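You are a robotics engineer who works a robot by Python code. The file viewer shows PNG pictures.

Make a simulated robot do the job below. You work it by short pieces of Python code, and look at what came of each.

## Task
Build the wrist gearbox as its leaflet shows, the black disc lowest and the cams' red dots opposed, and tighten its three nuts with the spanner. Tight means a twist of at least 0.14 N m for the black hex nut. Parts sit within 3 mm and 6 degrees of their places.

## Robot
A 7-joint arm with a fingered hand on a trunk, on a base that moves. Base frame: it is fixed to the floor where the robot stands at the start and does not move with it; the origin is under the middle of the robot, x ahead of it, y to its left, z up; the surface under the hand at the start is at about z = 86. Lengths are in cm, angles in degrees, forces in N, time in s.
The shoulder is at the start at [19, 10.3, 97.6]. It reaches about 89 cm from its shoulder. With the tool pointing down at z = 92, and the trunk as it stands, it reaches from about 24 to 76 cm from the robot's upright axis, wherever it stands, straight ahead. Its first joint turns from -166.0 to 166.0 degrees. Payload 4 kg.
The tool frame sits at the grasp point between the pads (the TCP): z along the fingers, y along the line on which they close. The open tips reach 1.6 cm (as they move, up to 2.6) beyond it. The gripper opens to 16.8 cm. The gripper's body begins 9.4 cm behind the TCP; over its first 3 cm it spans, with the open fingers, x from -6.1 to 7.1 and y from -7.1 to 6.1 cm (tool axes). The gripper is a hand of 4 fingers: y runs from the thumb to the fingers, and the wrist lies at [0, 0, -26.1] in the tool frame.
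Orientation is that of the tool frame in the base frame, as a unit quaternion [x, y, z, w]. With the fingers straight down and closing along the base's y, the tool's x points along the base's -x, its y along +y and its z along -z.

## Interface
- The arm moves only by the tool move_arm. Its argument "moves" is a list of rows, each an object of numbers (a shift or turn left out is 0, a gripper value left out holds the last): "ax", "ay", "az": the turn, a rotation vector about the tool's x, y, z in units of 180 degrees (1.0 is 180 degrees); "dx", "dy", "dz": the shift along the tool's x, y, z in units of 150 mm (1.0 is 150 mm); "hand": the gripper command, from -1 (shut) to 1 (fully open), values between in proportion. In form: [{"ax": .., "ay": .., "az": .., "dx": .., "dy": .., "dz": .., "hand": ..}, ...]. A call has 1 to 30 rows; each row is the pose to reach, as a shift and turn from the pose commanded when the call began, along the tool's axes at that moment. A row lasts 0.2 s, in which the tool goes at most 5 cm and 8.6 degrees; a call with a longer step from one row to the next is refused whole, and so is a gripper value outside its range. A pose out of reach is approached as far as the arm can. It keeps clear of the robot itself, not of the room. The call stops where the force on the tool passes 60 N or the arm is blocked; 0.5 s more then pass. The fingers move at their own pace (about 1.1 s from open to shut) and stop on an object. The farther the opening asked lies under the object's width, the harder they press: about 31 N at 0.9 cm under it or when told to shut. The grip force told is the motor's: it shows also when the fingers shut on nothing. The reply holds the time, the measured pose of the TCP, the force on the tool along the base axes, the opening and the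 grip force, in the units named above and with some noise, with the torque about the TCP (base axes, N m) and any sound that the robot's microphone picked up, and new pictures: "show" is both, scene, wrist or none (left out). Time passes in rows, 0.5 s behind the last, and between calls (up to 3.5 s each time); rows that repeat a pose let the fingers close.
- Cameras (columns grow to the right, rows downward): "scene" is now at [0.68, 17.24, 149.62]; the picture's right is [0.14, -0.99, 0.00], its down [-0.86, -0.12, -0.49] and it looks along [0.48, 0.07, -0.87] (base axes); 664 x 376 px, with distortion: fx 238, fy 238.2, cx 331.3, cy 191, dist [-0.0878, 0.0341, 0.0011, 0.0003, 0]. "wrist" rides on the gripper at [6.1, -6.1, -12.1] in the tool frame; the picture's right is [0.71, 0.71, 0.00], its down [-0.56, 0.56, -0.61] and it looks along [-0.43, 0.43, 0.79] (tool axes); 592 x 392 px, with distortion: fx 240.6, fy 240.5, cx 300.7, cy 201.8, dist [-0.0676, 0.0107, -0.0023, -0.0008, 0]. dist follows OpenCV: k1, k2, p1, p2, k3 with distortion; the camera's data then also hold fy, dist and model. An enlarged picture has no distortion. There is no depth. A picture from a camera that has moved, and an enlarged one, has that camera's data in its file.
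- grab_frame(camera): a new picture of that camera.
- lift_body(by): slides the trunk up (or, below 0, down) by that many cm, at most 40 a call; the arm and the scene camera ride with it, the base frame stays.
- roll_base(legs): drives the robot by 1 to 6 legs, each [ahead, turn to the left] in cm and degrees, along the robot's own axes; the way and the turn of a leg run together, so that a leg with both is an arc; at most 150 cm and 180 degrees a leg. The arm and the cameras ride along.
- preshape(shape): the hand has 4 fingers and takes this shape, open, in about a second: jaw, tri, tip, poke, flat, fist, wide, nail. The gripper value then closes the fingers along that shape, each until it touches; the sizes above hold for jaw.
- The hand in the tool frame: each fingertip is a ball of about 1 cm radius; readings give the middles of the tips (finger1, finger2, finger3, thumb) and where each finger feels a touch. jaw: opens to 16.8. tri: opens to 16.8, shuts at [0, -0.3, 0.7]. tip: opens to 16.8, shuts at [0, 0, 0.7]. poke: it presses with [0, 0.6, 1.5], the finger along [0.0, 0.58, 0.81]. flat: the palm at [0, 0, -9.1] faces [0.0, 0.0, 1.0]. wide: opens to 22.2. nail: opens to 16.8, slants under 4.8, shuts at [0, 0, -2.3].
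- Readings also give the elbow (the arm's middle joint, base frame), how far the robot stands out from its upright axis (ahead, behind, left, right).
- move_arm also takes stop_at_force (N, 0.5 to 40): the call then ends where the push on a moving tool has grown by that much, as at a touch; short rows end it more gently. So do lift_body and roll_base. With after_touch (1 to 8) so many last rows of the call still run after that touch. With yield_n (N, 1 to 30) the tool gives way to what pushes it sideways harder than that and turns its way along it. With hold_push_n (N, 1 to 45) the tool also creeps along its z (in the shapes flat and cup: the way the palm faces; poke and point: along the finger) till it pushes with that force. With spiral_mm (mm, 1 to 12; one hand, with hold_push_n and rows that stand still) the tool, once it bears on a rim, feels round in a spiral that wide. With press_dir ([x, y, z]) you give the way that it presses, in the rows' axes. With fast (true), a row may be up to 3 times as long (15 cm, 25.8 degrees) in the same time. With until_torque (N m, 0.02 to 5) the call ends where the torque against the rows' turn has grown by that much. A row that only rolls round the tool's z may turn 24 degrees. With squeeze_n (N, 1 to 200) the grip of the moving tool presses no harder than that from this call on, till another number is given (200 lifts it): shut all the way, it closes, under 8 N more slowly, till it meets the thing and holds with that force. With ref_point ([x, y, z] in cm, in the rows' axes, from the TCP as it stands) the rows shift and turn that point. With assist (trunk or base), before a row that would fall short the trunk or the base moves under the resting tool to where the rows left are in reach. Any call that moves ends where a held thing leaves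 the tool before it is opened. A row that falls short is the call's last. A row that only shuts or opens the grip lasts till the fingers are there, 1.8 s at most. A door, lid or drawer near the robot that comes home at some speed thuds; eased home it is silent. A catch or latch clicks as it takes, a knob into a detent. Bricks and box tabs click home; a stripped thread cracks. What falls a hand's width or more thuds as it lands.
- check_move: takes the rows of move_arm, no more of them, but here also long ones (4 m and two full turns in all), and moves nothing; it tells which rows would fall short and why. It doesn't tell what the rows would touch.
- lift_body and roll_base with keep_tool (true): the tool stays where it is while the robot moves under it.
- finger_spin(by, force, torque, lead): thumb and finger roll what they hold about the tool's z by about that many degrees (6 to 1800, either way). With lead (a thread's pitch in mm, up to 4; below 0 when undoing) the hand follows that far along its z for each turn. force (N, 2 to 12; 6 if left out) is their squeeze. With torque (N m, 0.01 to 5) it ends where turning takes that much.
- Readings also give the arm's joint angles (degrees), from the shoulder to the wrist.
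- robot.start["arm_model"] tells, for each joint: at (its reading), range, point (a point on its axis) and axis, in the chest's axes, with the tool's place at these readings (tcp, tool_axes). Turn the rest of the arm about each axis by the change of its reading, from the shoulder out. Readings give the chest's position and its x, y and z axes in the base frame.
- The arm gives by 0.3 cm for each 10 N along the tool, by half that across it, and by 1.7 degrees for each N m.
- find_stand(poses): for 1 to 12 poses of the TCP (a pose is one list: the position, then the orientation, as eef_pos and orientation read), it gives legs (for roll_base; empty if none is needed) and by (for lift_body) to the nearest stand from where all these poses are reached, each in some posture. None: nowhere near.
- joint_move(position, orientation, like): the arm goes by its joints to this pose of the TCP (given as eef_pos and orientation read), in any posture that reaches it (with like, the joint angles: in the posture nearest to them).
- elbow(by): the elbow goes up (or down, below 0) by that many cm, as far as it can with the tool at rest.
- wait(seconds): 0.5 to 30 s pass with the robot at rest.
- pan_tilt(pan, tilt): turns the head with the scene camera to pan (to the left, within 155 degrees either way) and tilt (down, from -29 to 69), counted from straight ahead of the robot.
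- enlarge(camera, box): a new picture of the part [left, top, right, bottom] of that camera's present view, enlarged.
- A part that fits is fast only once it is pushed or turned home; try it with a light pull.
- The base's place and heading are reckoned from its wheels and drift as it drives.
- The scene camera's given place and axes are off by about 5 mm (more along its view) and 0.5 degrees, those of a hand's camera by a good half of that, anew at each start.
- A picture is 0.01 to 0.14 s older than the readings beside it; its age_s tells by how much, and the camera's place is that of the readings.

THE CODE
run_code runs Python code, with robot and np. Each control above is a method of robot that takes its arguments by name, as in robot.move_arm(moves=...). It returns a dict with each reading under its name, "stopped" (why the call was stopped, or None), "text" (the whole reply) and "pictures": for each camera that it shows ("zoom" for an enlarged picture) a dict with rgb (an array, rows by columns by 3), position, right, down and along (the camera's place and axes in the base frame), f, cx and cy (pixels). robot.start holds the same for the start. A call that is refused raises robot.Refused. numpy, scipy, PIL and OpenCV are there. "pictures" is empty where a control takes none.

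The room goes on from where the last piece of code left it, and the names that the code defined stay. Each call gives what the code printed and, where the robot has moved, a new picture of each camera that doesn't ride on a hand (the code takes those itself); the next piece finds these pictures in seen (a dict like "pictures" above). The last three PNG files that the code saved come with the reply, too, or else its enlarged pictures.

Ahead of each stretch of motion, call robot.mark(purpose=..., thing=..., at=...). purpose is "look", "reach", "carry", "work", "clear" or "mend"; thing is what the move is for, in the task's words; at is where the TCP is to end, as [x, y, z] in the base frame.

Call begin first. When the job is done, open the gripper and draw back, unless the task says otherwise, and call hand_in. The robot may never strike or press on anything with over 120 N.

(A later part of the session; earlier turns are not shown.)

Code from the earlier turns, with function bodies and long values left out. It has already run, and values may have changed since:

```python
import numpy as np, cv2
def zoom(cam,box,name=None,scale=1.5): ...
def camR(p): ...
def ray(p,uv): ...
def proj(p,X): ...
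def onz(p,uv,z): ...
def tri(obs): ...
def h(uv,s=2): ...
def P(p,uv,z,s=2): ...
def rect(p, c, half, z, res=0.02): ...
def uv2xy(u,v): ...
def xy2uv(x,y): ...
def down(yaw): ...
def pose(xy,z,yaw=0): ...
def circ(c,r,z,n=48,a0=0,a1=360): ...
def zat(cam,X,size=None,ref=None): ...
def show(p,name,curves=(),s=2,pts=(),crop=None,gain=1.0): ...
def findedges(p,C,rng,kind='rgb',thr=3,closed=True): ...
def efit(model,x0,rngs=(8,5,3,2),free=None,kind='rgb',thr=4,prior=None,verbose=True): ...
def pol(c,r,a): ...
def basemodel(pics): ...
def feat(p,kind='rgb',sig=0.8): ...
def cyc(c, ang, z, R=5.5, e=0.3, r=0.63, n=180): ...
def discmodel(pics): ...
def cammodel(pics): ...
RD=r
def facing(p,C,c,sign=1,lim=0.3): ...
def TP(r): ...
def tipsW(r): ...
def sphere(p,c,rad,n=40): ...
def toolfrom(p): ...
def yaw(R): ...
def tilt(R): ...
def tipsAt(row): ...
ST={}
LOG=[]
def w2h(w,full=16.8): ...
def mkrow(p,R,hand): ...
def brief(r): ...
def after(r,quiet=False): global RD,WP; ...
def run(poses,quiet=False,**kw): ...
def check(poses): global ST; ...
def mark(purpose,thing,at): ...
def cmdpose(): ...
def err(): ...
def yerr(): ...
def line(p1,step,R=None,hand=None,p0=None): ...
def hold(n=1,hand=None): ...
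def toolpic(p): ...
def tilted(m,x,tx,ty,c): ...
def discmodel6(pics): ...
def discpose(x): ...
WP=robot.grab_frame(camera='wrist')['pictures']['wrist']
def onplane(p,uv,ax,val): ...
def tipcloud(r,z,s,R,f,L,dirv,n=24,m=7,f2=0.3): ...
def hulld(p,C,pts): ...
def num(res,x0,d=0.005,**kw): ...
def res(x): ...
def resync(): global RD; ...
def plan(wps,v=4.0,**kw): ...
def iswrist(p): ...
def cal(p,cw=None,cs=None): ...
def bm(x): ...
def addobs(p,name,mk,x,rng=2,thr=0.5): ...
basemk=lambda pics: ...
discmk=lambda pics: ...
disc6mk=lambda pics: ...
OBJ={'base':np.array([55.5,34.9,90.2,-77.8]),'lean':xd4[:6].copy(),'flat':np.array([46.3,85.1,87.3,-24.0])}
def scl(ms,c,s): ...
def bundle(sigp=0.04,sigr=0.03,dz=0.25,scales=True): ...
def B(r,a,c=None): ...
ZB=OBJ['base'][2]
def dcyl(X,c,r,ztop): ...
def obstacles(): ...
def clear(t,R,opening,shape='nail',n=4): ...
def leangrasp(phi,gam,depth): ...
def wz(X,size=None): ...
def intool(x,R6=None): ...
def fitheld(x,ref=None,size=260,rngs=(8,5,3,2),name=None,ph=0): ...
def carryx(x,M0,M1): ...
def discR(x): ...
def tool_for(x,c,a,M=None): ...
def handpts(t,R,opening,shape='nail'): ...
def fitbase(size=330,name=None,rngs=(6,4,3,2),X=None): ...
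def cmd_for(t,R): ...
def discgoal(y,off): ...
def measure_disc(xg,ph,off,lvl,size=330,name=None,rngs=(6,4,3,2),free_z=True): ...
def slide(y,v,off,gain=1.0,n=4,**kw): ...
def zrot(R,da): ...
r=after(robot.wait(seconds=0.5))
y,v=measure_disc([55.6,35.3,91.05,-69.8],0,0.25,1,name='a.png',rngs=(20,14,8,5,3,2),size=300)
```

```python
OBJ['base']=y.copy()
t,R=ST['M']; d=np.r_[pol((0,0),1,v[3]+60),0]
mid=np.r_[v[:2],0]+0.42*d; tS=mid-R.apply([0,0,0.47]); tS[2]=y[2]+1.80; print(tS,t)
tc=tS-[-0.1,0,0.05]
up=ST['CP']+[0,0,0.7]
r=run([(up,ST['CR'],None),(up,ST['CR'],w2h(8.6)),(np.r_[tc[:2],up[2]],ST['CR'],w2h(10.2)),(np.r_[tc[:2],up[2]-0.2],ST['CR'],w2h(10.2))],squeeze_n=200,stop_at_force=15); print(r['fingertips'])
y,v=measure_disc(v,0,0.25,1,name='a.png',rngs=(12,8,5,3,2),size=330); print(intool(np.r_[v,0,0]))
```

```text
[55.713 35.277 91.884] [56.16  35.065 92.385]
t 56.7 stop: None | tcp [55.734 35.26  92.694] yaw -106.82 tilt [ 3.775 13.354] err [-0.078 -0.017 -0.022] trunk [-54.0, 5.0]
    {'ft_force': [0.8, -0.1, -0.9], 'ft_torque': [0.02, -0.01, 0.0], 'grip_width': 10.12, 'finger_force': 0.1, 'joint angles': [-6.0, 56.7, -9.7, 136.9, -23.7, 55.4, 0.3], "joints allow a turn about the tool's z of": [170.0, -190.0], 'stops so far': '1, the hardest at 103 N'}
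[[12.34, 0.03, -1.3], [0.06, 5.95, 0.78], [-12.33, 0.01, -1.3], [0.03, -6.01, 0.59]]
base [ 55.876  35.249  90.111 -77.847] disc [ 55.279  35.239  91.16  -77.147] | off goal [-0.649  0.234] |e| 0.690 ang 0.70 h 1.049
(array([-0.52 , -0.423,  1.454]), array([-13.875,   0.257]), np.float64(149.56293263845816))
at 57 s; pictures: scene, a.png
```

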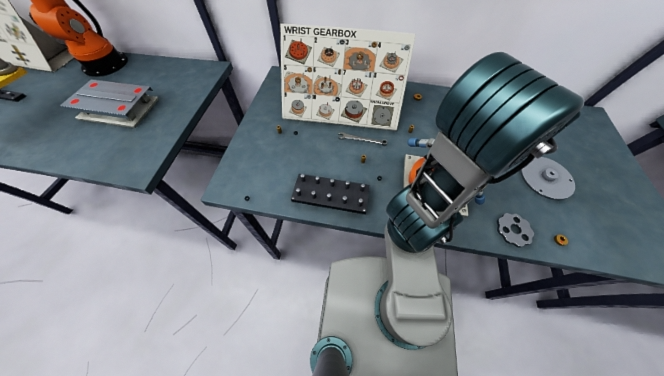

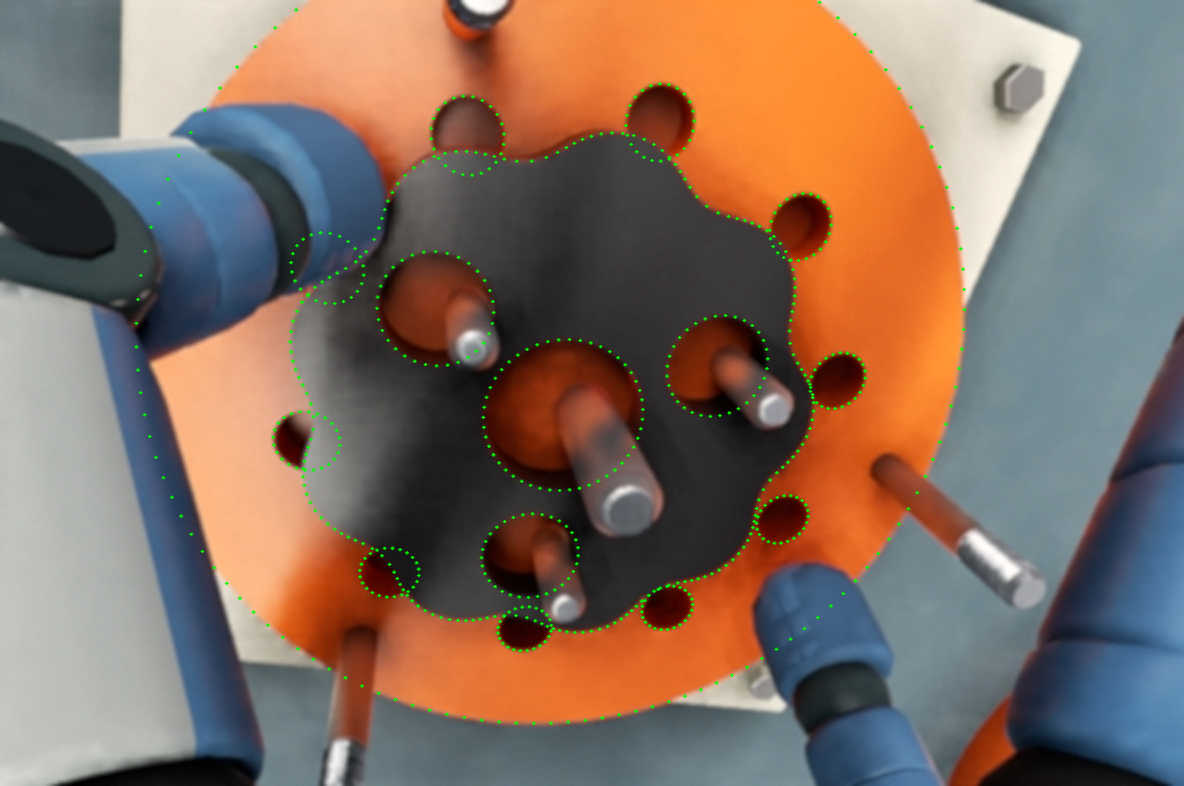

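```python
OBJ['base']=y.copy(); mark('work','black disc',[56.8,34.8,91.9])
t,R=ST['M']; d=np.r_[pol((0,0),1,v[3]+60),0]
mid=np.r_[v[:2],0]+0.40*d; tS=mid-R.apply([0,0,0.47]); tS[2]=y[2]+1.82
tc=tS-err()
e=discgoal(y,0.25)-v[:2]; u=np.r_[e/np.linalg.norm(e),0]
ps=line(tc,0.25)+line(tc+u*0.9,0.12,p0=tc)
r=run(ps,stop_at_force=10); print(r['fingertips'])
y,v=measure_disc(np.r_[v[:2]+e*0.7,v[2:]],0,0.25,1,name='a.png',rngs=(24,16,12,8,5,3,2),size=330); print(intool(np.r_[v,0,0]))
```

```text
t 59.6 stop: None | tcp [56.355 34.599 91.901] yaw -106.84 tilt [ 3.748 13.356] err [-0.2   -0.124 -0.052] trunk [-54.0, 5.0]
    {'ft_force': [-2.3, -0.1, 1.7], 'ft_torque': [0.02, 0.07, 0.02], 'grip_width': 10.21, 'finger_force': 0.0, 'touch': [None, None, None, [-0.08, -5.78, 1.11]], 'joint angles': [-5.3, 55.7, -7.4, 136.0, -22.8, 54.1, -0.4], "joints allow a turn about the tool's z of": [170.0, -190.0], 'stops so far': '1, the hardest at 103 N'}
[[12.34, 0.03, -1.3], [0.06, 5.95, 0.78], [-12.33, 0.01, -1.3], [-0.06, -6.15, 0.78]]
base [ 55.902  35.188  89.961 -77.903] disc [ 55.32   35.156  91.013 -76.869] | off goal [-0.635  0.213] |e| 0.669 ang 1.03 h 1.052
(array([ 0.009, -1.148,  0.924]), array([-13.869,   0.289]), np.float64(149.2614485195689))
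at 60 s; pictures: scene, a.png
```

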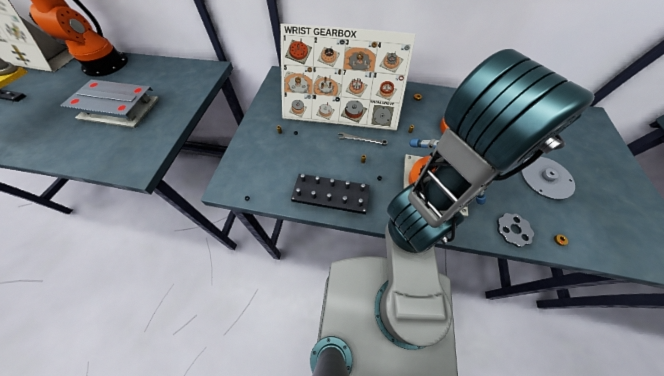

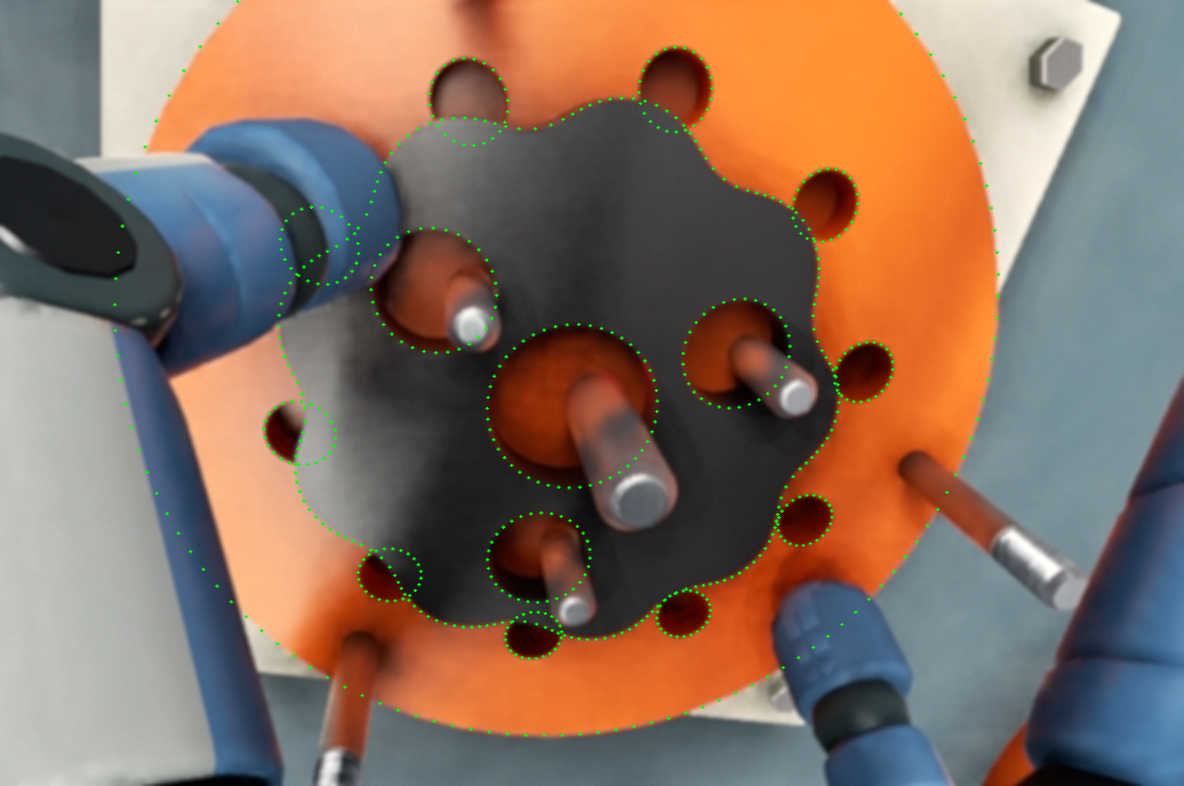

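```python
OBJ['base']=y.copy()
e=discgoal(y,0.25)-v[:2]; u=np.r_[e/np.linalg.norm(e),0]
p1=ST['CP']+[0,0,-0.17]+u*0.05
r=run(line(p1,0.1)+line(p1+u*0.42,0.1,p0=p1),stop_at_force=12); print(r['fingertips'])
y,v=measure_disc(np.r_[v[:2]+e*0.7,v[2:]],0,0.25,1,name='a.png',rngs=(24,16,12,8,5,3,2),size=330); print(intool(np.r_[v,0,0]))
```

```text
t 61.5 stop: None | tcp [56.753 34.489 91.866] yaw -106.90 tilt [ 3.187 13.54 ] err [-0.248 -0.085  0.083] trunk [-54.0, 5.0]
    {'ft_force': [-0.8, 1.1, 6.8], 'ft_torque': [0.1, 0.43, -0.03], 'grip_width': 10.17, 'finger_force': 0.0, 'touch': [None, None, None, [-0.05, -6.03, 1.12]], 'joint angles': [-5.0, 55.0, -6.0, 134.7, -22.9, 54.5, 0.1], "joints allow a turn about the tool's z of": [170.0, -190.0], 'stops so far': '1, the hardest at 103 N'}
[[12.34, 0.03, -1.3], [0.06, 5.95, 0.78], [-12.33, 0.01, -1.3], [-0.06, -6.15, 0.78]]
base [ 55.943  35.271  89.941 -77.919] disc [ 55.39   35.236  90.998 -76.912] | off goal [-0.605  0.209] |e| 0.640 ang 1.01 h 1.057
(array([ 0.093, -1.507,  0.942]), array([-13.88 ,   0.913]), np.float64(149.20425610537333))
at 62 s; pictures: scene, a.png
```

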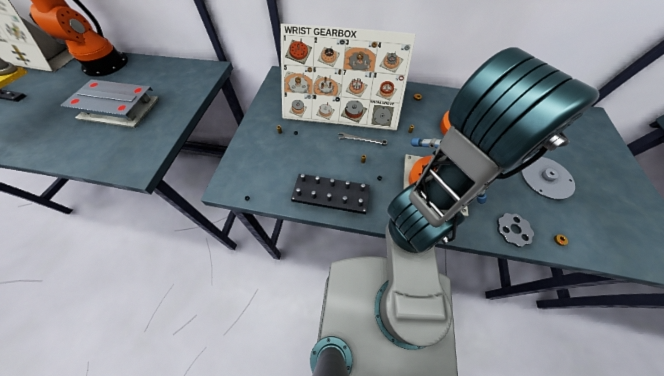

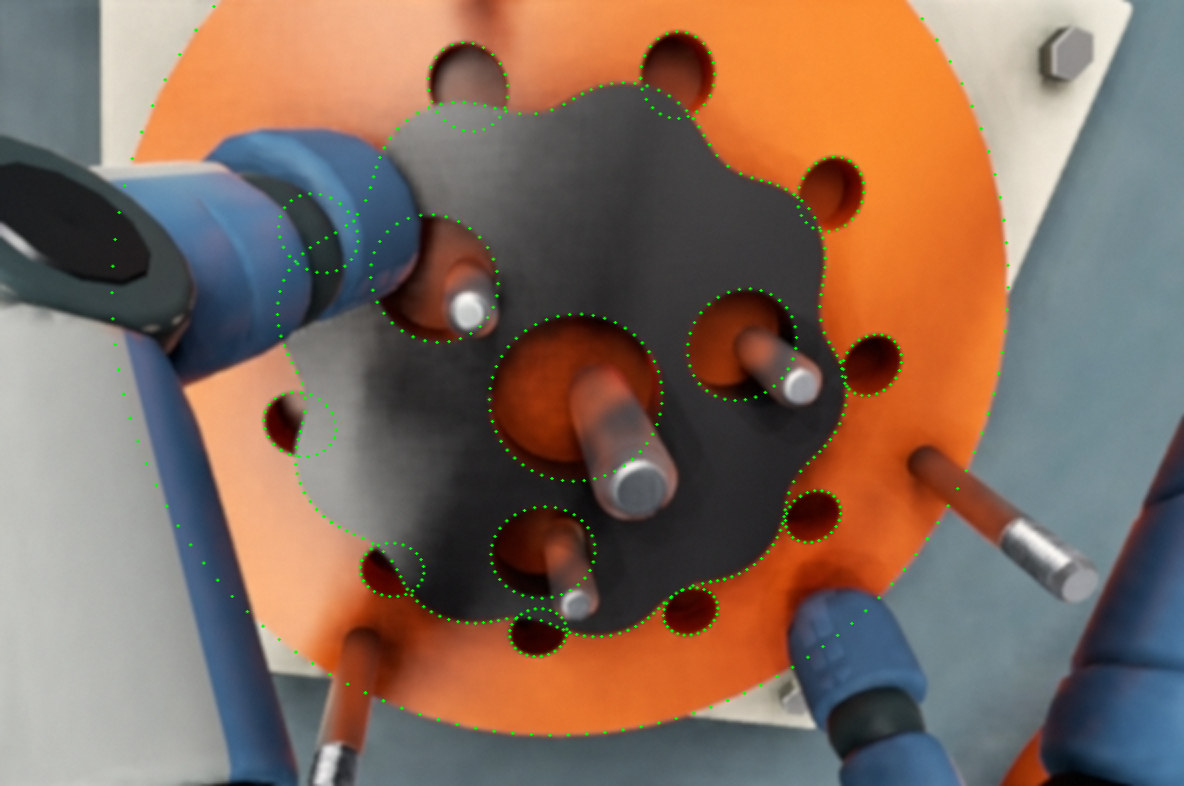

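```python
OBJ['base']=y.copy()
p1=ST['CP']+[0,0,0.12]-u*0.5; p2=ST['CP']-u*1.05+[0,0,0.05]
r=run(line(p1,0.3)+line(p2,0.3,p0=p1),quiet=True)
r=run(line(p2-[0,0,0.5],0.06),stop_at_force=2.5); print(r['fingertips'])
y,v=measure_disc(v,0,0.25,1,rngs=(12,8,5,3,2),size=330); print(intool(np.r_[v,0,0]), ST['M'][0][2]-y[2])
```

```text
t 64.2 stop: stopped in row 5: the force on the tool changed by as much as was asked; the commanded pose now lies on the row's line, as far along as the tool got | tcp [55.794 34.771 91.695] yaw -106.84 tilt [ 3.869 13.321] err [-0.212 -0.137  0.362] trunk [-54.0, 5.0]
    {'ft_force': [-0.8, 0.4, 0.9], 'ft_torque': [0.0, -0.06, -0.01], 'grip_width': 10.22, 'finger_force': 0.1, 'touch': [None, [-0.59, 6.49, 1.67], None, [-0.35, -5.28, 0.82]], 'joint angles': [-5.2, 56.3, -8.6, 137.7, -22.6, 53.6, -1.4], "joints allow a turn about the tool's z of": [170.0, -190.0], 'stops so far': '1, the hardest at 103 N', 'stopped in row 5': "the force on the tool changed by as much as was asked; the commanded pose now lies on the row's line, as far along as the tool got"}
   resync cmd [55.972 34.921 91.737] yaw -106.72 tilt [ 3.807 13.369] meas-cmd [-0.179 -0.15  -0.043]
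[[12.34, 0.03, -1.3], [0.06, 5.95, 0.78], [-12.33, 0.01, -1.3], [0.0, -6.01, 0.72]]
base [ 55.931  35.259  89.956 -77.844] disc [ 55.377  35.222  91.006 -76.895] | off goal [-0.607  0.207] |e| 0.641 ang 0.95 h 1.050
(array([ 0.135, -0.528,  0.745]), array([-13.87,   0.16]), np.float64(149.29180773254654)) 1.7391126747903343
at 64 s; pictures: scene, 280_zoom.png
```

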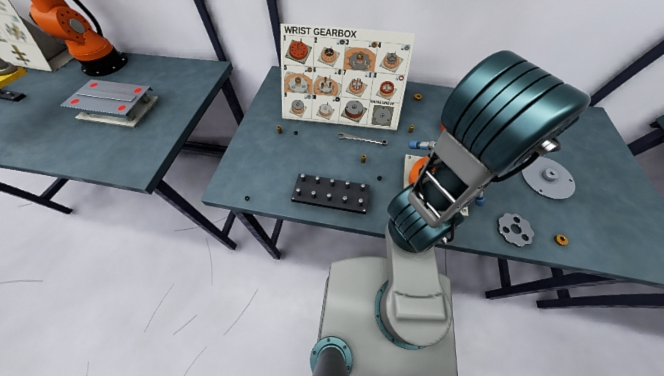

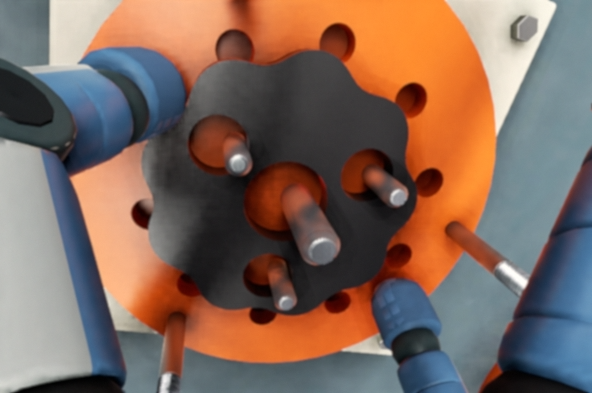

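```python
OBJ['base']=y.copy()
e=discgoal(y,0.25)-v[:2]; u=np.r_[e/np.linalg.norm(e),0]
r=run(line(ST['CP']+u*0.6-[0,0,0.03],0.1),stop_at_force=12); print(r['fingertips'])
y,v=measure_disc(np.r_[v[:2]+e*0.6,v[2:]],0,0.25,1,name='a.png',rngs=(24,16,12,8,5,3,2),size=330); print(intool(np.r_[v,0,0]), ST['M'][0][2]-y[2])
```

```text
t 66.1 stop: None | tcp [56.32  34.639 91.685] yaw -106.89 tilt [ 3.628 13.412] err [-0.22  -0.088 -0.023] trunk [-54.0, 5.0]
    {'ft_force': [-1.8, 1.6, 25.1], 'ft_torque': [0.74, 1.45, -0.52], 'grip_width': 10.21, 'finger_force': 0.0, 'touch': [None, None, None, [-0.01, -5.67, 0.83]], 'joint angles': [-5.1, 55.6, -7.2, 136.3, -22.6, 53.7, -0.7], "joints allow a turn about the tool's z of": [170.0, -190.0], 'stops so far': '1, the hardest at 103 N'}
[[12.34, 0.03, -1.3], [0.06, 5.95, 0.78], [-12.33, 0.01, -1.3], [0.0, -6.01, 0.72]]
base [ 55.913  35.272  89.944 -77.884] disc [ 55.441  35.231  91.    -75.989] | off goal [-0.524  0.204] |e| 0.562 ang 1.90 h 1.055
(array([ 0.135, -1.007,  0.748]), array([-13.887,   0.438]), np.float64(148.30305545575786)) 1.7401389174379176
at 66 s; pictures: scene, a.png
```

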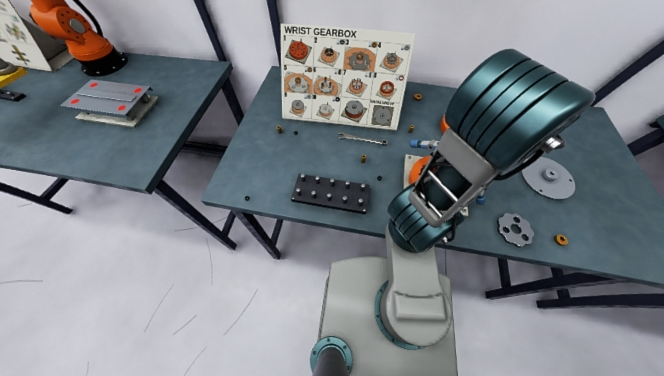

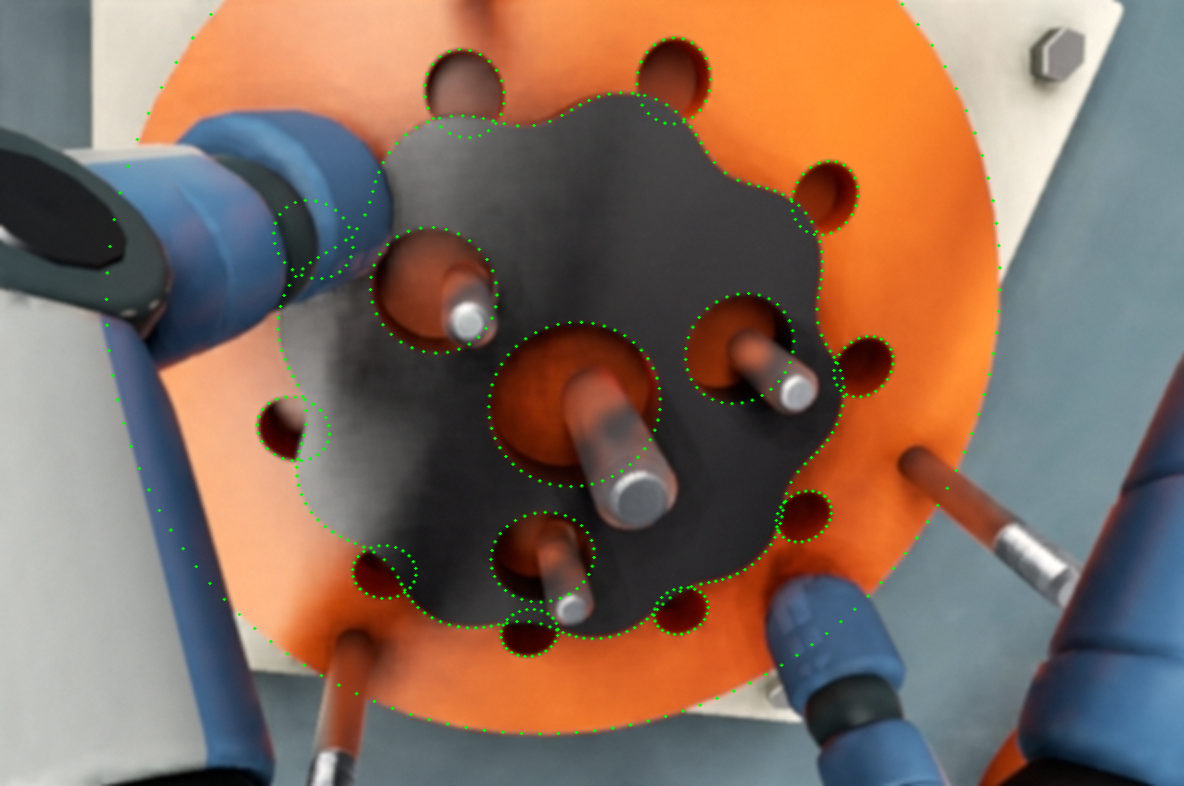

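```python
print(RD['text'])
show(WP,'a.png'); zoom('wrist',[170,230,290,340],'b.png',2)
for l in LOG[-12:]: print(l[0]['t'],l[0]['ft_force'],l[0]['ft_torque'],l[0].get('touch'))
```

```text
t: 66.1
eef_pos: [56.43, 34.71, 91.75]
orientation: [0.797, 0.591, 0.095, -0.076]
ft_force: [-1.8, 1.6, 25.1]
ft_torque: [0.74, 1.45, -0.52]
grip_width: 10.21
finger_force: 0.0
shape: nail
fingertips: [[12.34, 0.03, -1.3], [0.06, 5.95, 0.78], [-12.33, 0.01, -1.3], [0.0, -6.01, 0.72]]
touch: [-, -, -, [-0.01, -5.67, 0.83]]
joint angles: [-5.1, 55.6, -7.2, 136.3, -22.6, 53.7, -0.7]
elbow: [33.31, 40.1, 132.11]
joints allow a turn about the tool's z of: [170.0, -190.0]
trunk travel left (down, up): [-54.0, 5.0]
robot x, y, heading: [11.87, 33.08, 14.8]
stands out: [51.3, 26.1, 26.7, 26.7]
chest position: [11.79, 33.06, 105.6]
chest axes: [[0.9667, 0.2561, 0.0002], [-0.2561, 0.9667, -0.0001], [-0.0002, 0.0001, 1.0]]
head pan, tilt: [7.8, 60.8]
stops so far: 1, the hardest at 103 N
47.9 [-0.5, -0.4, 1.7] [-0.01, -0.04, -0.03] [None, [0.24, 4.51, 1.04], None, [-0.01, -4.9, 0.99]]
49.3 [-0.1, 1.8, 3.6] [0.07, 0.04, -0.07] [None, [0.21, 4.47, 1.06], None, [-0.04, -4.95, 1.0]]
51.4 [0.0, -0.6, 0.1] [0.02, 0.02, -0.02] None
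53.2 [0.8, 0.1, 0.7] [-0.03, -0.09, 0.01] [None, [-0.61, 6.45, 1.81], None, None]
54.7 [-5.5, -14.6, 1.8] [1.38, -0.07, 0.23] [None, None, None, [0.14, -4.02, 1.11]]
55.2 [0.6, -2.0, 6.8] [-0.07, -0.08, 0.01] [None, [-0.58, 3.65, 1.24], None, [-0.29, -4.58, 1.08]]
56.7 [0.8, -0.1, -0.9] [0.02, -0.01, 0.0] None
59.6 [-2.3, -0.1, 1.7] [0.02, 0.07, 0.02] [None, None, None, [-0.08, -5.78, 1.11]]
61.5 [-0.8, 1.1, 6.8] [0.1, 0.43, -0.03] [None, None, None, [-0.05, -6.03, 1.12]]
62.7 [-0.4, 0.8, -0.3] [-0.01, 0.01, 0.05] None
64.2 [-0.8, 0.4, 0.9] [0.0, -0.06, -0.01] [None, [-0.59, 6.49, 1.67], None, [-0.35, -5.28, 0.82]]
66.1 [-1.8, 1.6, 25.1] [0.74, 1.45, -0.52] [None, None, None, [-0.01, -5.67, 0.83]]
at 66 s; pictures: a.png, b.png
```

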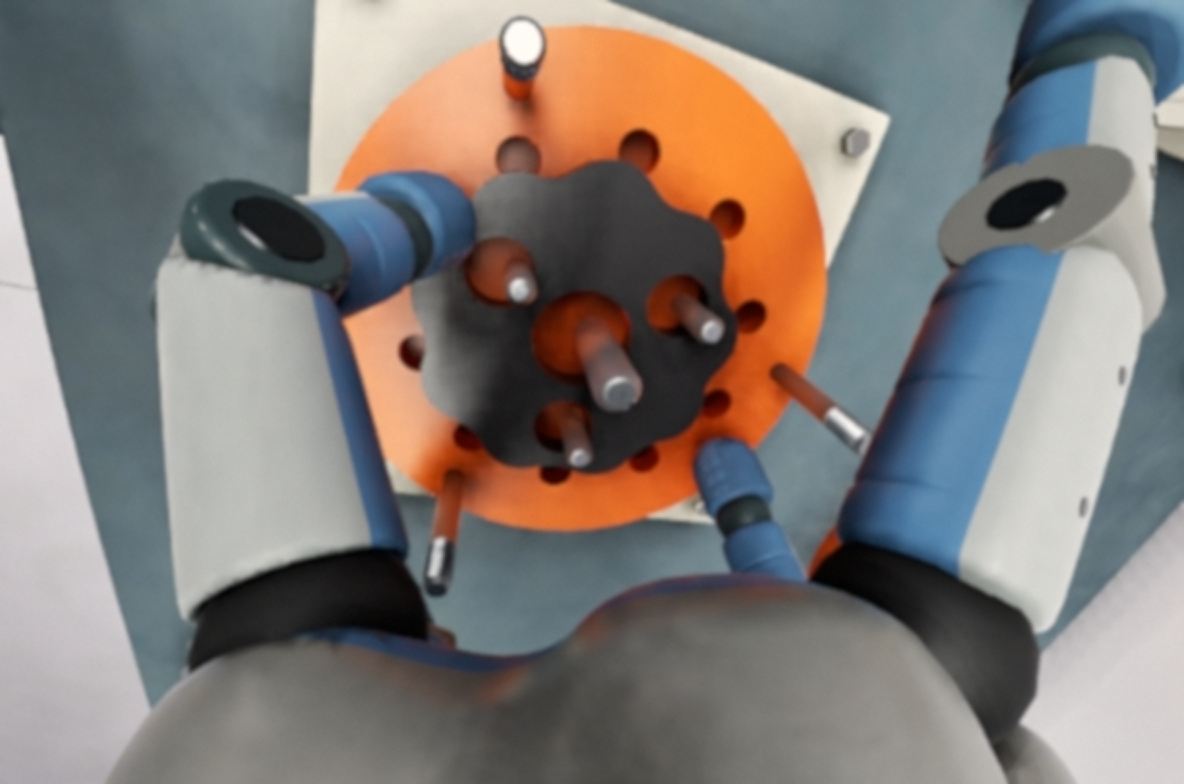

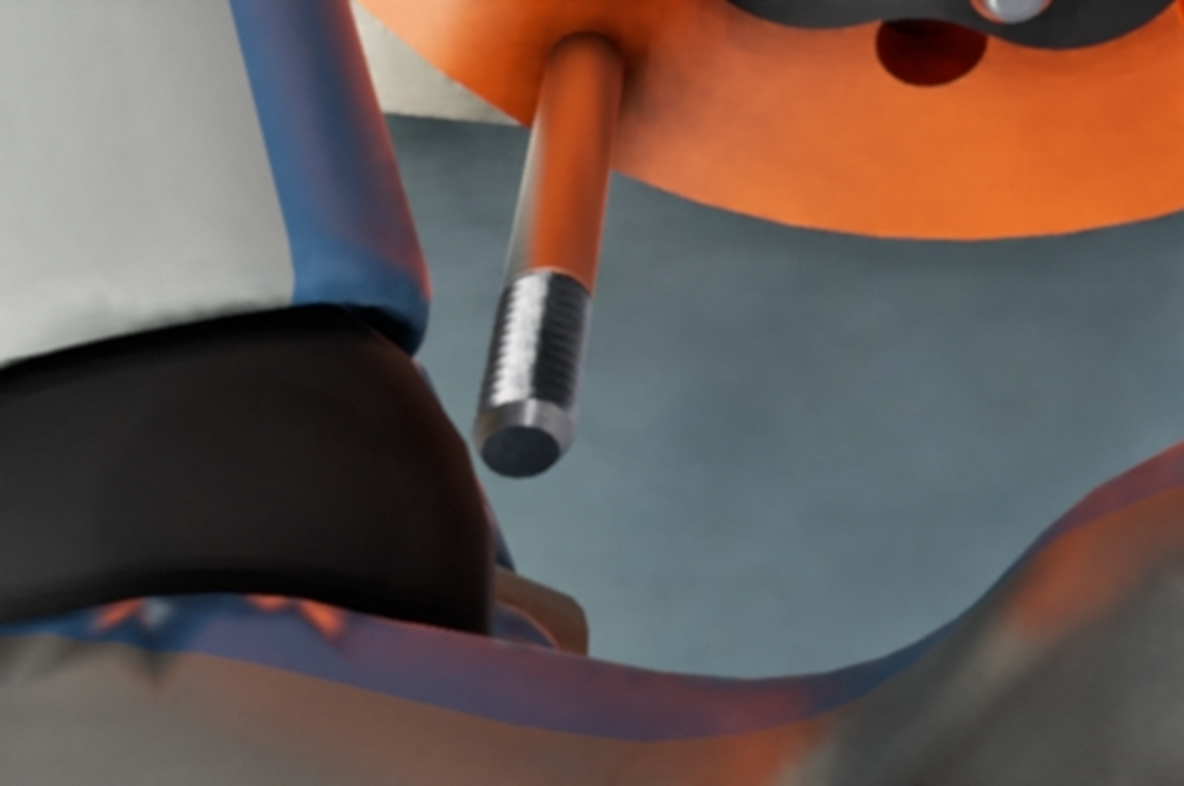

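```python
r=after(robot.wait(seconds=0.5)); print(r['fingertips'])
y,v=measure_disc(v,0,0.25,1,name='a.png',rngs=(24,16,12,8,5,3,2),size=330); print(intool(np.r_[v,0,0]), ST['M'][0][2]-y[2])
zoom('wrist',[175,70,274,150],'b.png',2);
```

```text
t 66.6 stop: None | tcp [56.346 34.636 91.675] yaw -106.90 tilt [ 3.704 13.36 ] err [-0.194 -0.092 -0.032] trunk [-54.0, 5.0]
    {'ft_force': [-2.0, 0.1, 3.1], 'mean force': [-2.06, 0.42, 3.75], 'ft_torque': [0.0, 0.07, 0.03], 'grip_width': 10.12, 'finger_force': 0.1, 'touch': [None, [-0.58, 6.42, 1.66], None, [0.02, -5.71, 0.97]], 'joint angles': [-5.1, 55.5, -7.2, 136.3, -22.5, 53.6, -0.7], 'stops so far': '1, the hardest at 103 N'}
[[12.34, 0.03, -1.3], [0.06, 5.95, 0.78], [-12.33, 0.01, -1.3], [0.05, -6.11, 0.6]]
base [ 55.921  35.274  89.938 -77.869] disc [ 55.464  35.239  90.993 -75.725] | off goal [-0.51  0.21] |e| 0.551 ang 2.14 h 1.055
(array([ 0.145, -1.015,  0.745]), array([-13.859,   0.351]), np.float64(148.0288532785705)) 1.736912474117517
at 67 s; pictures: scene, a.png, b.png
```

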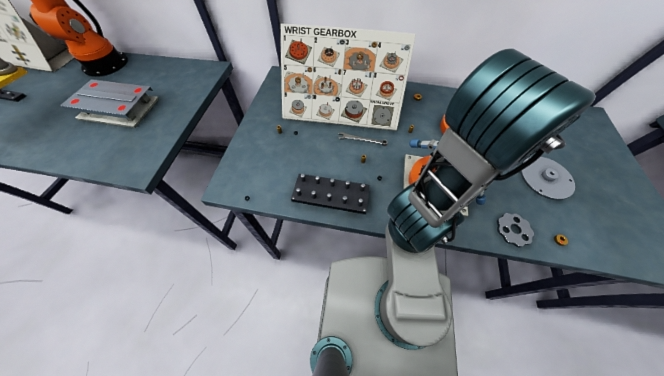

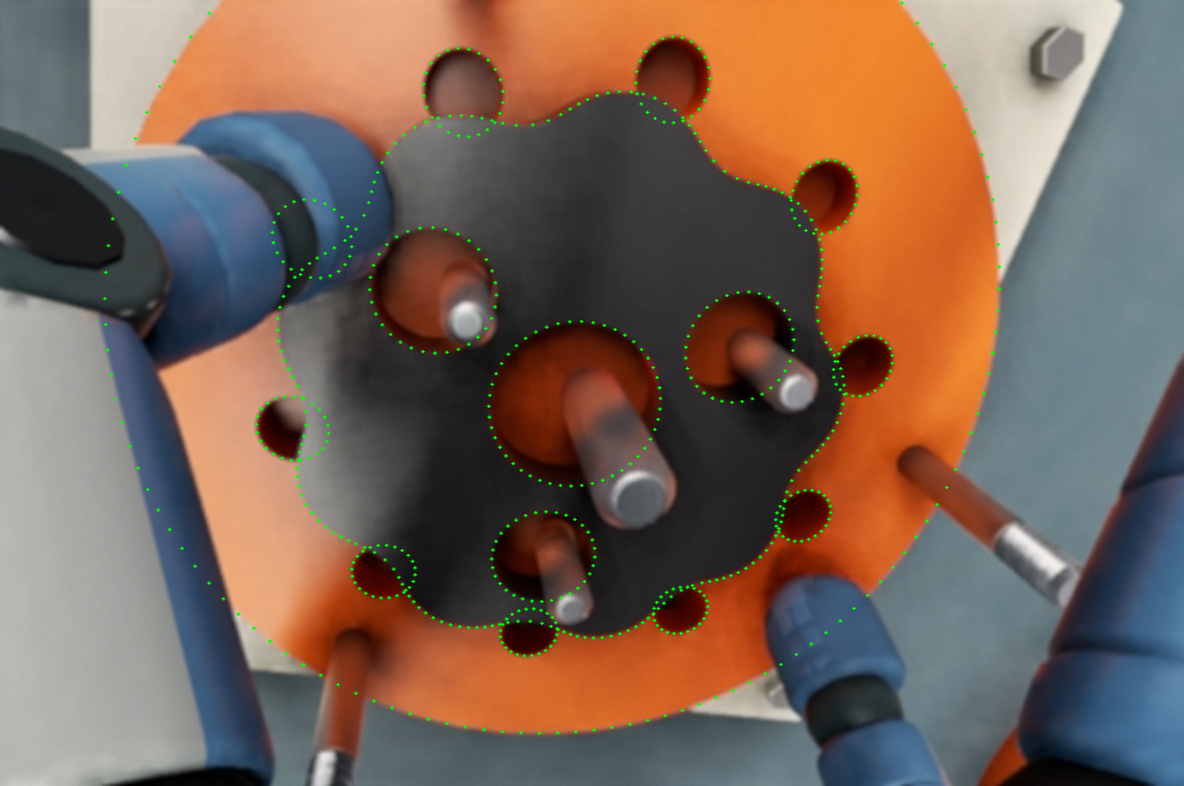

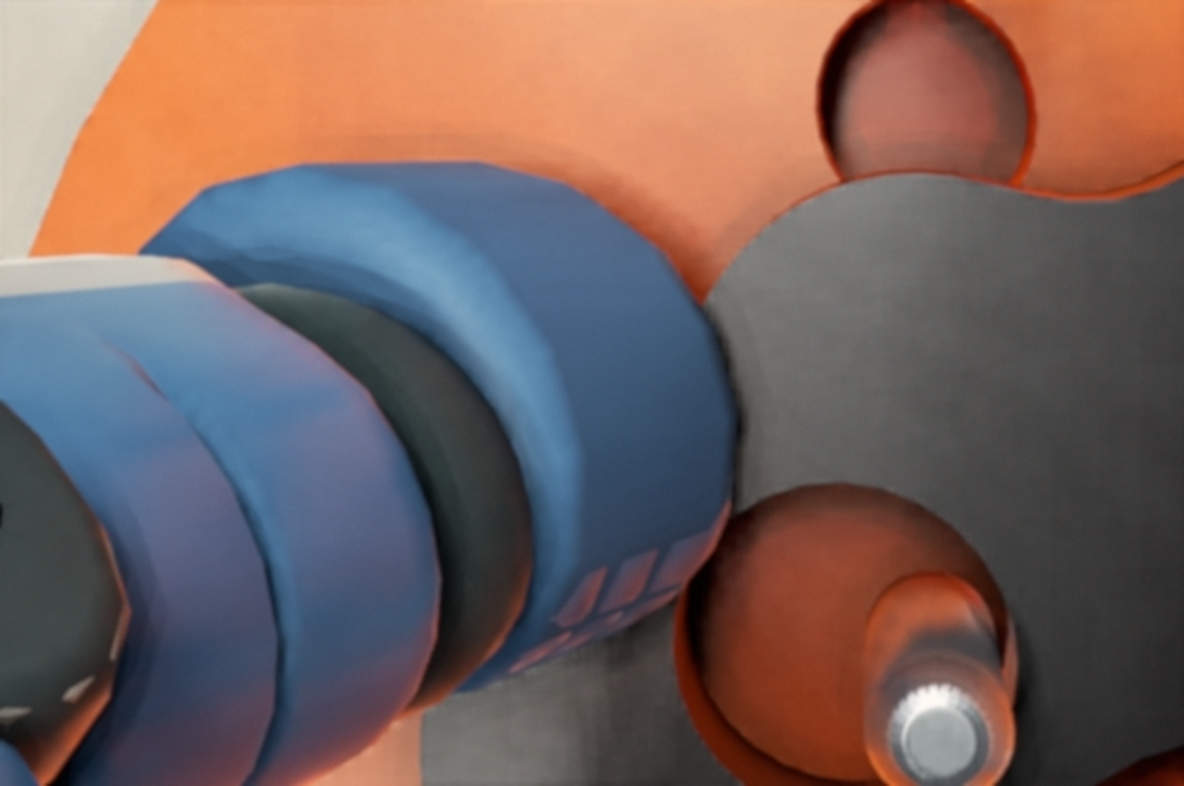

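```python
OBJ['base']=y.copy(); mark('mend','black disc',[55.9,35.1,91.7])
g=discgoal(y,0.25); cen=g+0.25*(v[:2]-g); psi=y[3]+75.7+0.8-90
p1=ST['CP']-u*0.35+[0,0,0.3]
ps=plan([(p1,None,None,0.4),(p1+[0,0,4.5],None,None),(np.r_[cen,98.6],down(psi),None)],v=2.5,blend=0.2)
SPARE={1:[(12.55,-1.55),(9.0,-6.3)],-1:[(12.55,-1.55),(9.0,-6.3)]}
for q in ps: print(q[0],clear(q[0],q[1],10.2,n=2))
r=run(ps,quiet=True)
r=after(robot.preshape(shape='jaw')); ST['hand']=1.0; print(r['fingertips'])
y,v=measure_disc(v,0,0.25,1,name='a.png',rngs=(16,12,8,5,3,2),size=330)
```

```text
[56.269 34.82  91.98 ] [('base', 0.29), ('post2', 1.4)]
[56.209 34.84  92.847] [('base', 1.16), ('post2', 1.46)]
[56.209 34.84  95.107] [('stud0', 2.15), ('post2', 2.17)]
[56.15  34.879 96.845] [('stud0', 2.11), ('stud1', 2.83)]
[56.02  34.966 97.599] [('stud0', 1.96), ('stud1', 3.67)]
[55.898 35.047 98.298] [('stud0', 2.08), ('stud1', 4.5)]
[55.846 35.082 98.6  ] [('stud0', 2.19), ('stud1', 4.87)]
t 69.3 stop: None | tcp [55.702 35.026 98.655] yaw -91.39 tilt [0.055 0.006] err [-0.144 -0.057  0.055] trunk [-54.0, 5.0]
    {'ft_force': [0.3, -0.4, -0.7], 'ft_torque': [0.01, -0.04, 0.0], 'grip_width': 16.76, 'finger_force': 0.1, 'joint angles': [-12.0, 43.9, -15.5, 126.9, 0.0, 68.7, -15.6], 'stops so far': '1, the hardest at 103 N'}
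[[9.54, -0.01, 0.58], [0.01, 9.34, 0.65], [-9.43, 0.03, 0.58], [0.01, -9.28, 0.75]]
base [ 55.861  35.335  90.103 -77.863] disc [ 55.398  35.307  91.175 -75.879] | off goal [-0.516  0.216] |e| 0.559 ang 1.98 h 1.072
at 69 s; pictures: scene, a.png
```

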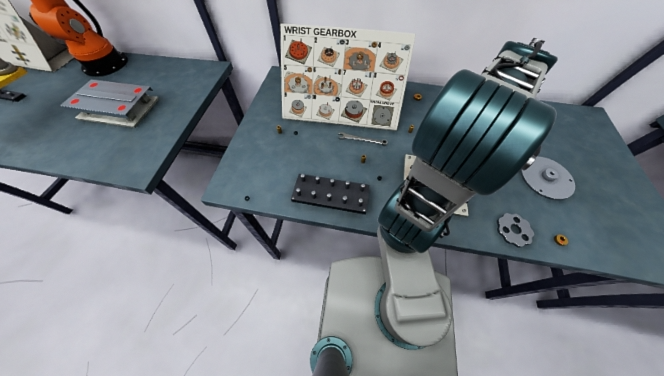

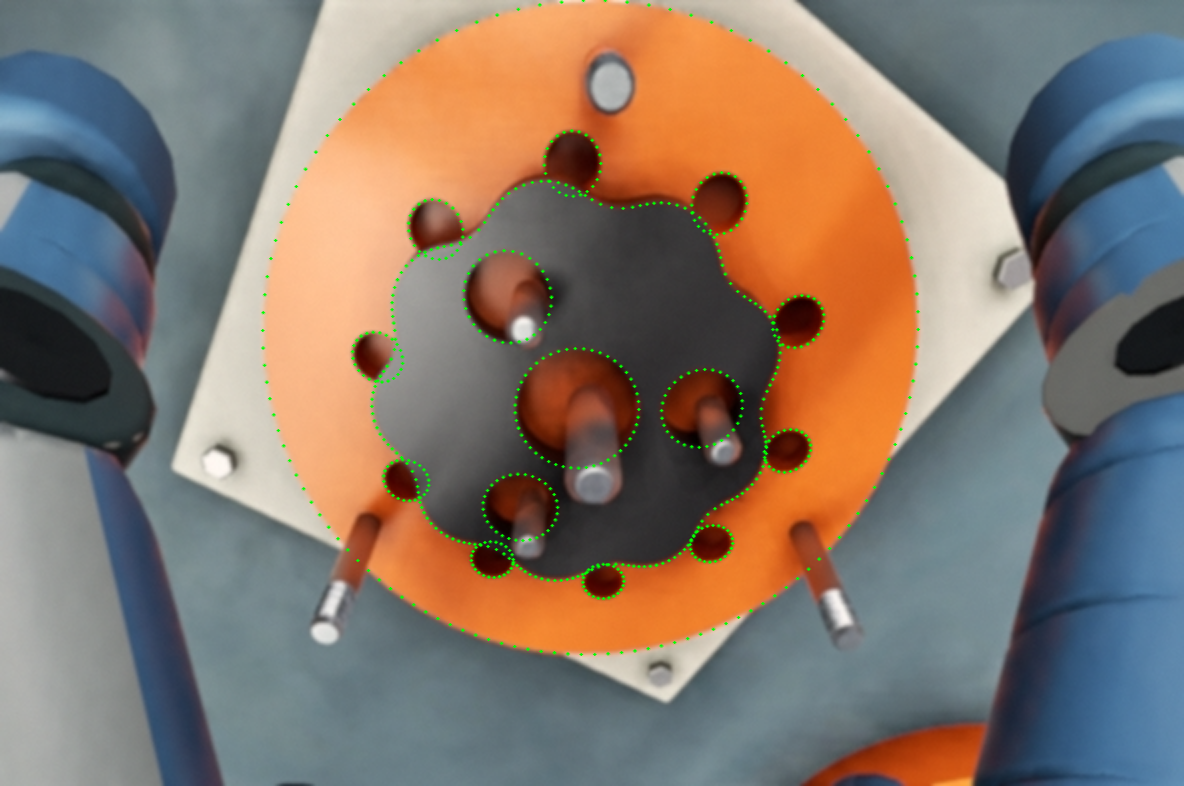

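```python
OBJ['base']=y.copy(); addobs(wz(np.r_[B(0,0),ZB],size=330),'base',basemk,y,thr=4)
g=discgoal(y,0.25); cen=g+0.25*(v[:2]-g)
tc=np.r_[cen,y[2]+2.2]-err(); print(clear(tc+err(),ST['M'][1],11.4,'jaw'))
r=run(plan([(tc+[0,0,4.2],None,w2h(11.6)),(tc,None,w2h(11.4))],v=1.0,acc=0.6,blend=0.5),stop_at_force=4)
y,v=measure_disc(v,0,0.25,1,name='a.png',rngs=(16,12,8,5,3,2),size=330); print(intool(np.r_[v,0,0]), ST['M'][0][2]-y[2],r['fingertips'])
```

```text
[('stud0', 0.28), ('stud2', 0.42), ('base', 0.62), ('post2', 2.78)]
t 72.3 stop: None | tcp [55.708 35.148 92.162] yaw -91.47 tilt [-0.156  0.014] err [-0.22  -0.053 -0.086] trunk [-54.0, 5.0]
    {'ft_force': [-0.5, -0.9, -0.1], 'ft_torque': [0.01, -0.03, 0.01], 'grip_width': 11.44, 'finger_force': 0.0, 'joint angles': [-12.0, 43.6, -9.9, 135.5, 0.0, 54.4, -15.3], "joints allow a turn about the tool's z of": [190.0, -180.0], 'stops so far': '1, the hardest at 103 N'}
base [ 55.821  35.318  90.05  -77.942] disc [ 55.364  35.291  91.095 -75.875] | off goal [-0.509  0.217] |e| 0.554 ang 2.07 h 1.045
(array([ 0.133, -0.345,  1.069]), array([-0.01 ,  0.156]), np.float64(164.40230385372786)) 2.1126525811852446 [[6.77, 0.03, 0.72], [-0.05, 6.72, 0.67], [-6.77, 0.02, 0.55], [0.02, -6.66, 0.64]]
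at 72 s; pictures: scene, a.png
```

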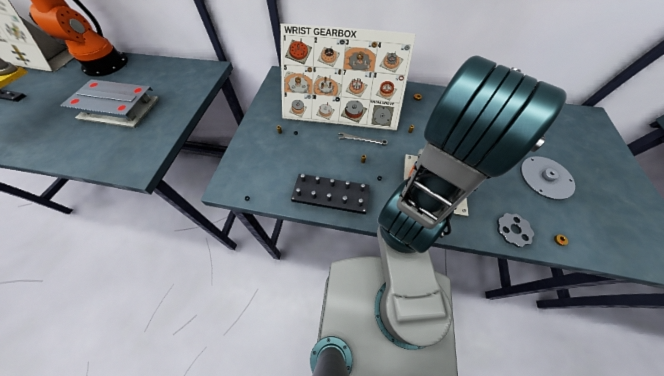

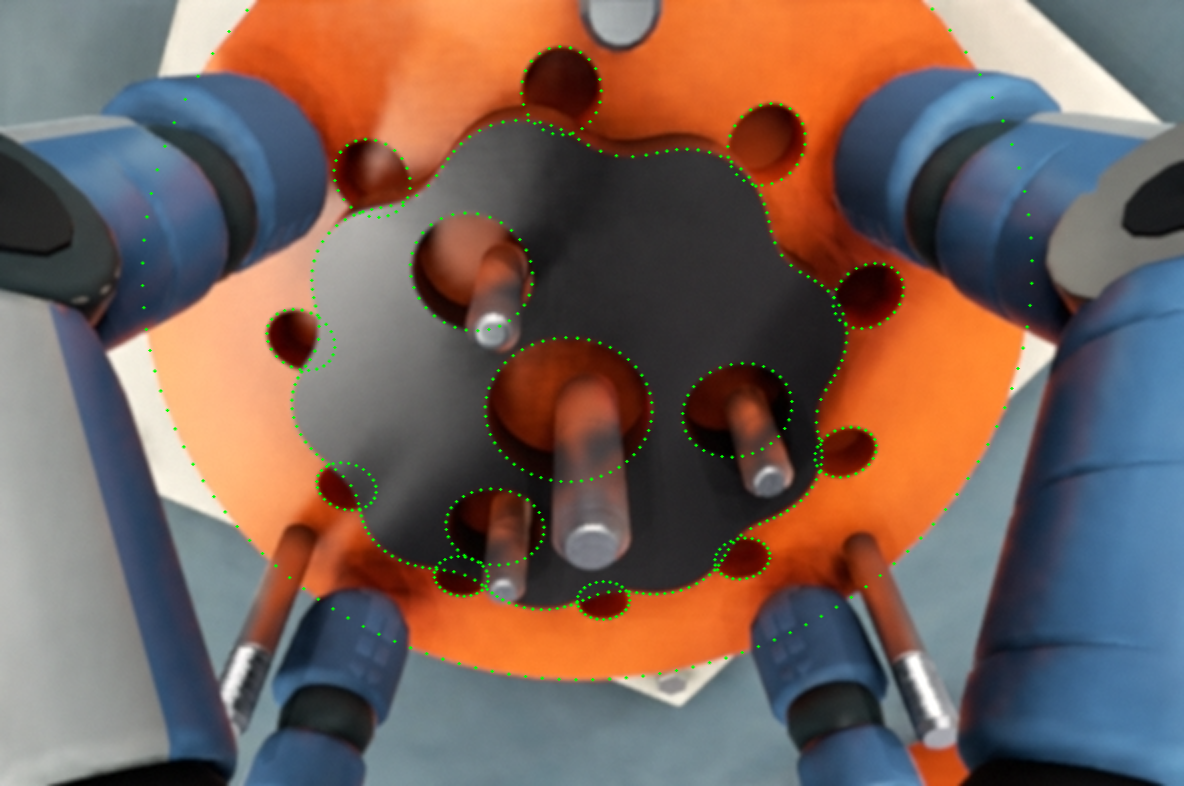

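```python
OBJ['base']=y.copy()
r=run(line(ST['CP']-[0,0,0.8],0.08),stop_at_force=3); 
r=run(hold(7,-1.0),squeeze_n=10); print(r['fingertips'])
y,v=measure_disc(v,0,0.25,1,name='a.png',rngs=(16,12,8,5,3,2),size=330); print(intool(np.r_[v,0,0]), ST['M'][0][2]-y[2])
```

```text
t 74.9 stop: stopped in row 10: the force on the tool changed by as much as was asked; the commanded pose now lies on the row's line, as far along as the tool got | tcp [55.763 35.126 91.661] yaw -91.36 tilt [-0.097 -0.007] err [-0.165 -0.076  0.212] trunk [-54.0, 5.0]
    {'ft_force': [0.5, -1.2, 1.4], 'ft_torque': [-0.01, 0.04, -0.02], 'grip_width': 11.32, 'finger_force': 0.0, 'touch': [None, None, None, [0.09, -7.2, 1.62]], 'joint angles': [-11.8, 43.5, -9.1, 136.0, 0.0, 53.3, -15.4], "joints allow a turn about the tool's z of": [190.0, -180.0], 'stops so far': '1, the hardest at 103 N', 'stopped in row 10': "the force on the tool changed by as much as was asked; the commanded pose now lies on the row's line, as far along as the tool got"}
   resync cmd [55.906 35.235 91.585] yaw -91.37 tilt [-0.019  0.   ] meas-cmd [-0.142 -0.109  0.076]
t 77.0 stop: None | tcp [55.882 35.089 92.119] yaw -91.32 tilt [ 0.022 -0.154] err [-0.023 -0.146  0.534] trunk [-54.0, 5.0]
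    {'ft_force': [-1.2, 1.0, 14.8], 'mean force': [-0.26, 0.13, 4.99], 'ft_torque': [0.0, 0.1, 0.08], 'grip_width': 8.1, 'finger_force': 10.0, 'touch': [[4.7, 0.25, 1.36], [-0.43, 4.41, 1.46], [-4.81, -0.31, 1.4], [-0.1, -5.47, 1.42]], 'joint angles': [-11.9, 43.4, -9.6, 135.3, 0.0, 54.2, -15.5], "joints allow a turn about the tool's z of": [190.0, -180.0], 'stops so far': '1, the hardest at 103 N'}
[[4.58, -0.06, 0.52], [0.01, 4.21, 0.53], [-4.6, 0.05, 0.59], [-0.01, -5.29, 0.65]]
base [ 55.899  35.312  90.031 -77.931] disc [ 55.469  35.251  91.081 -76.757] | off goal [-0.482  0.183] |e| 0.516 ang 1.17 h 1.050
(array([ 0.155, -0.417,  1.037]), array([ 0.153, -0.025]), np.float64(165.43652308956072)) 2.08777092198973
at 77 s; pictures: scene, a.png
```

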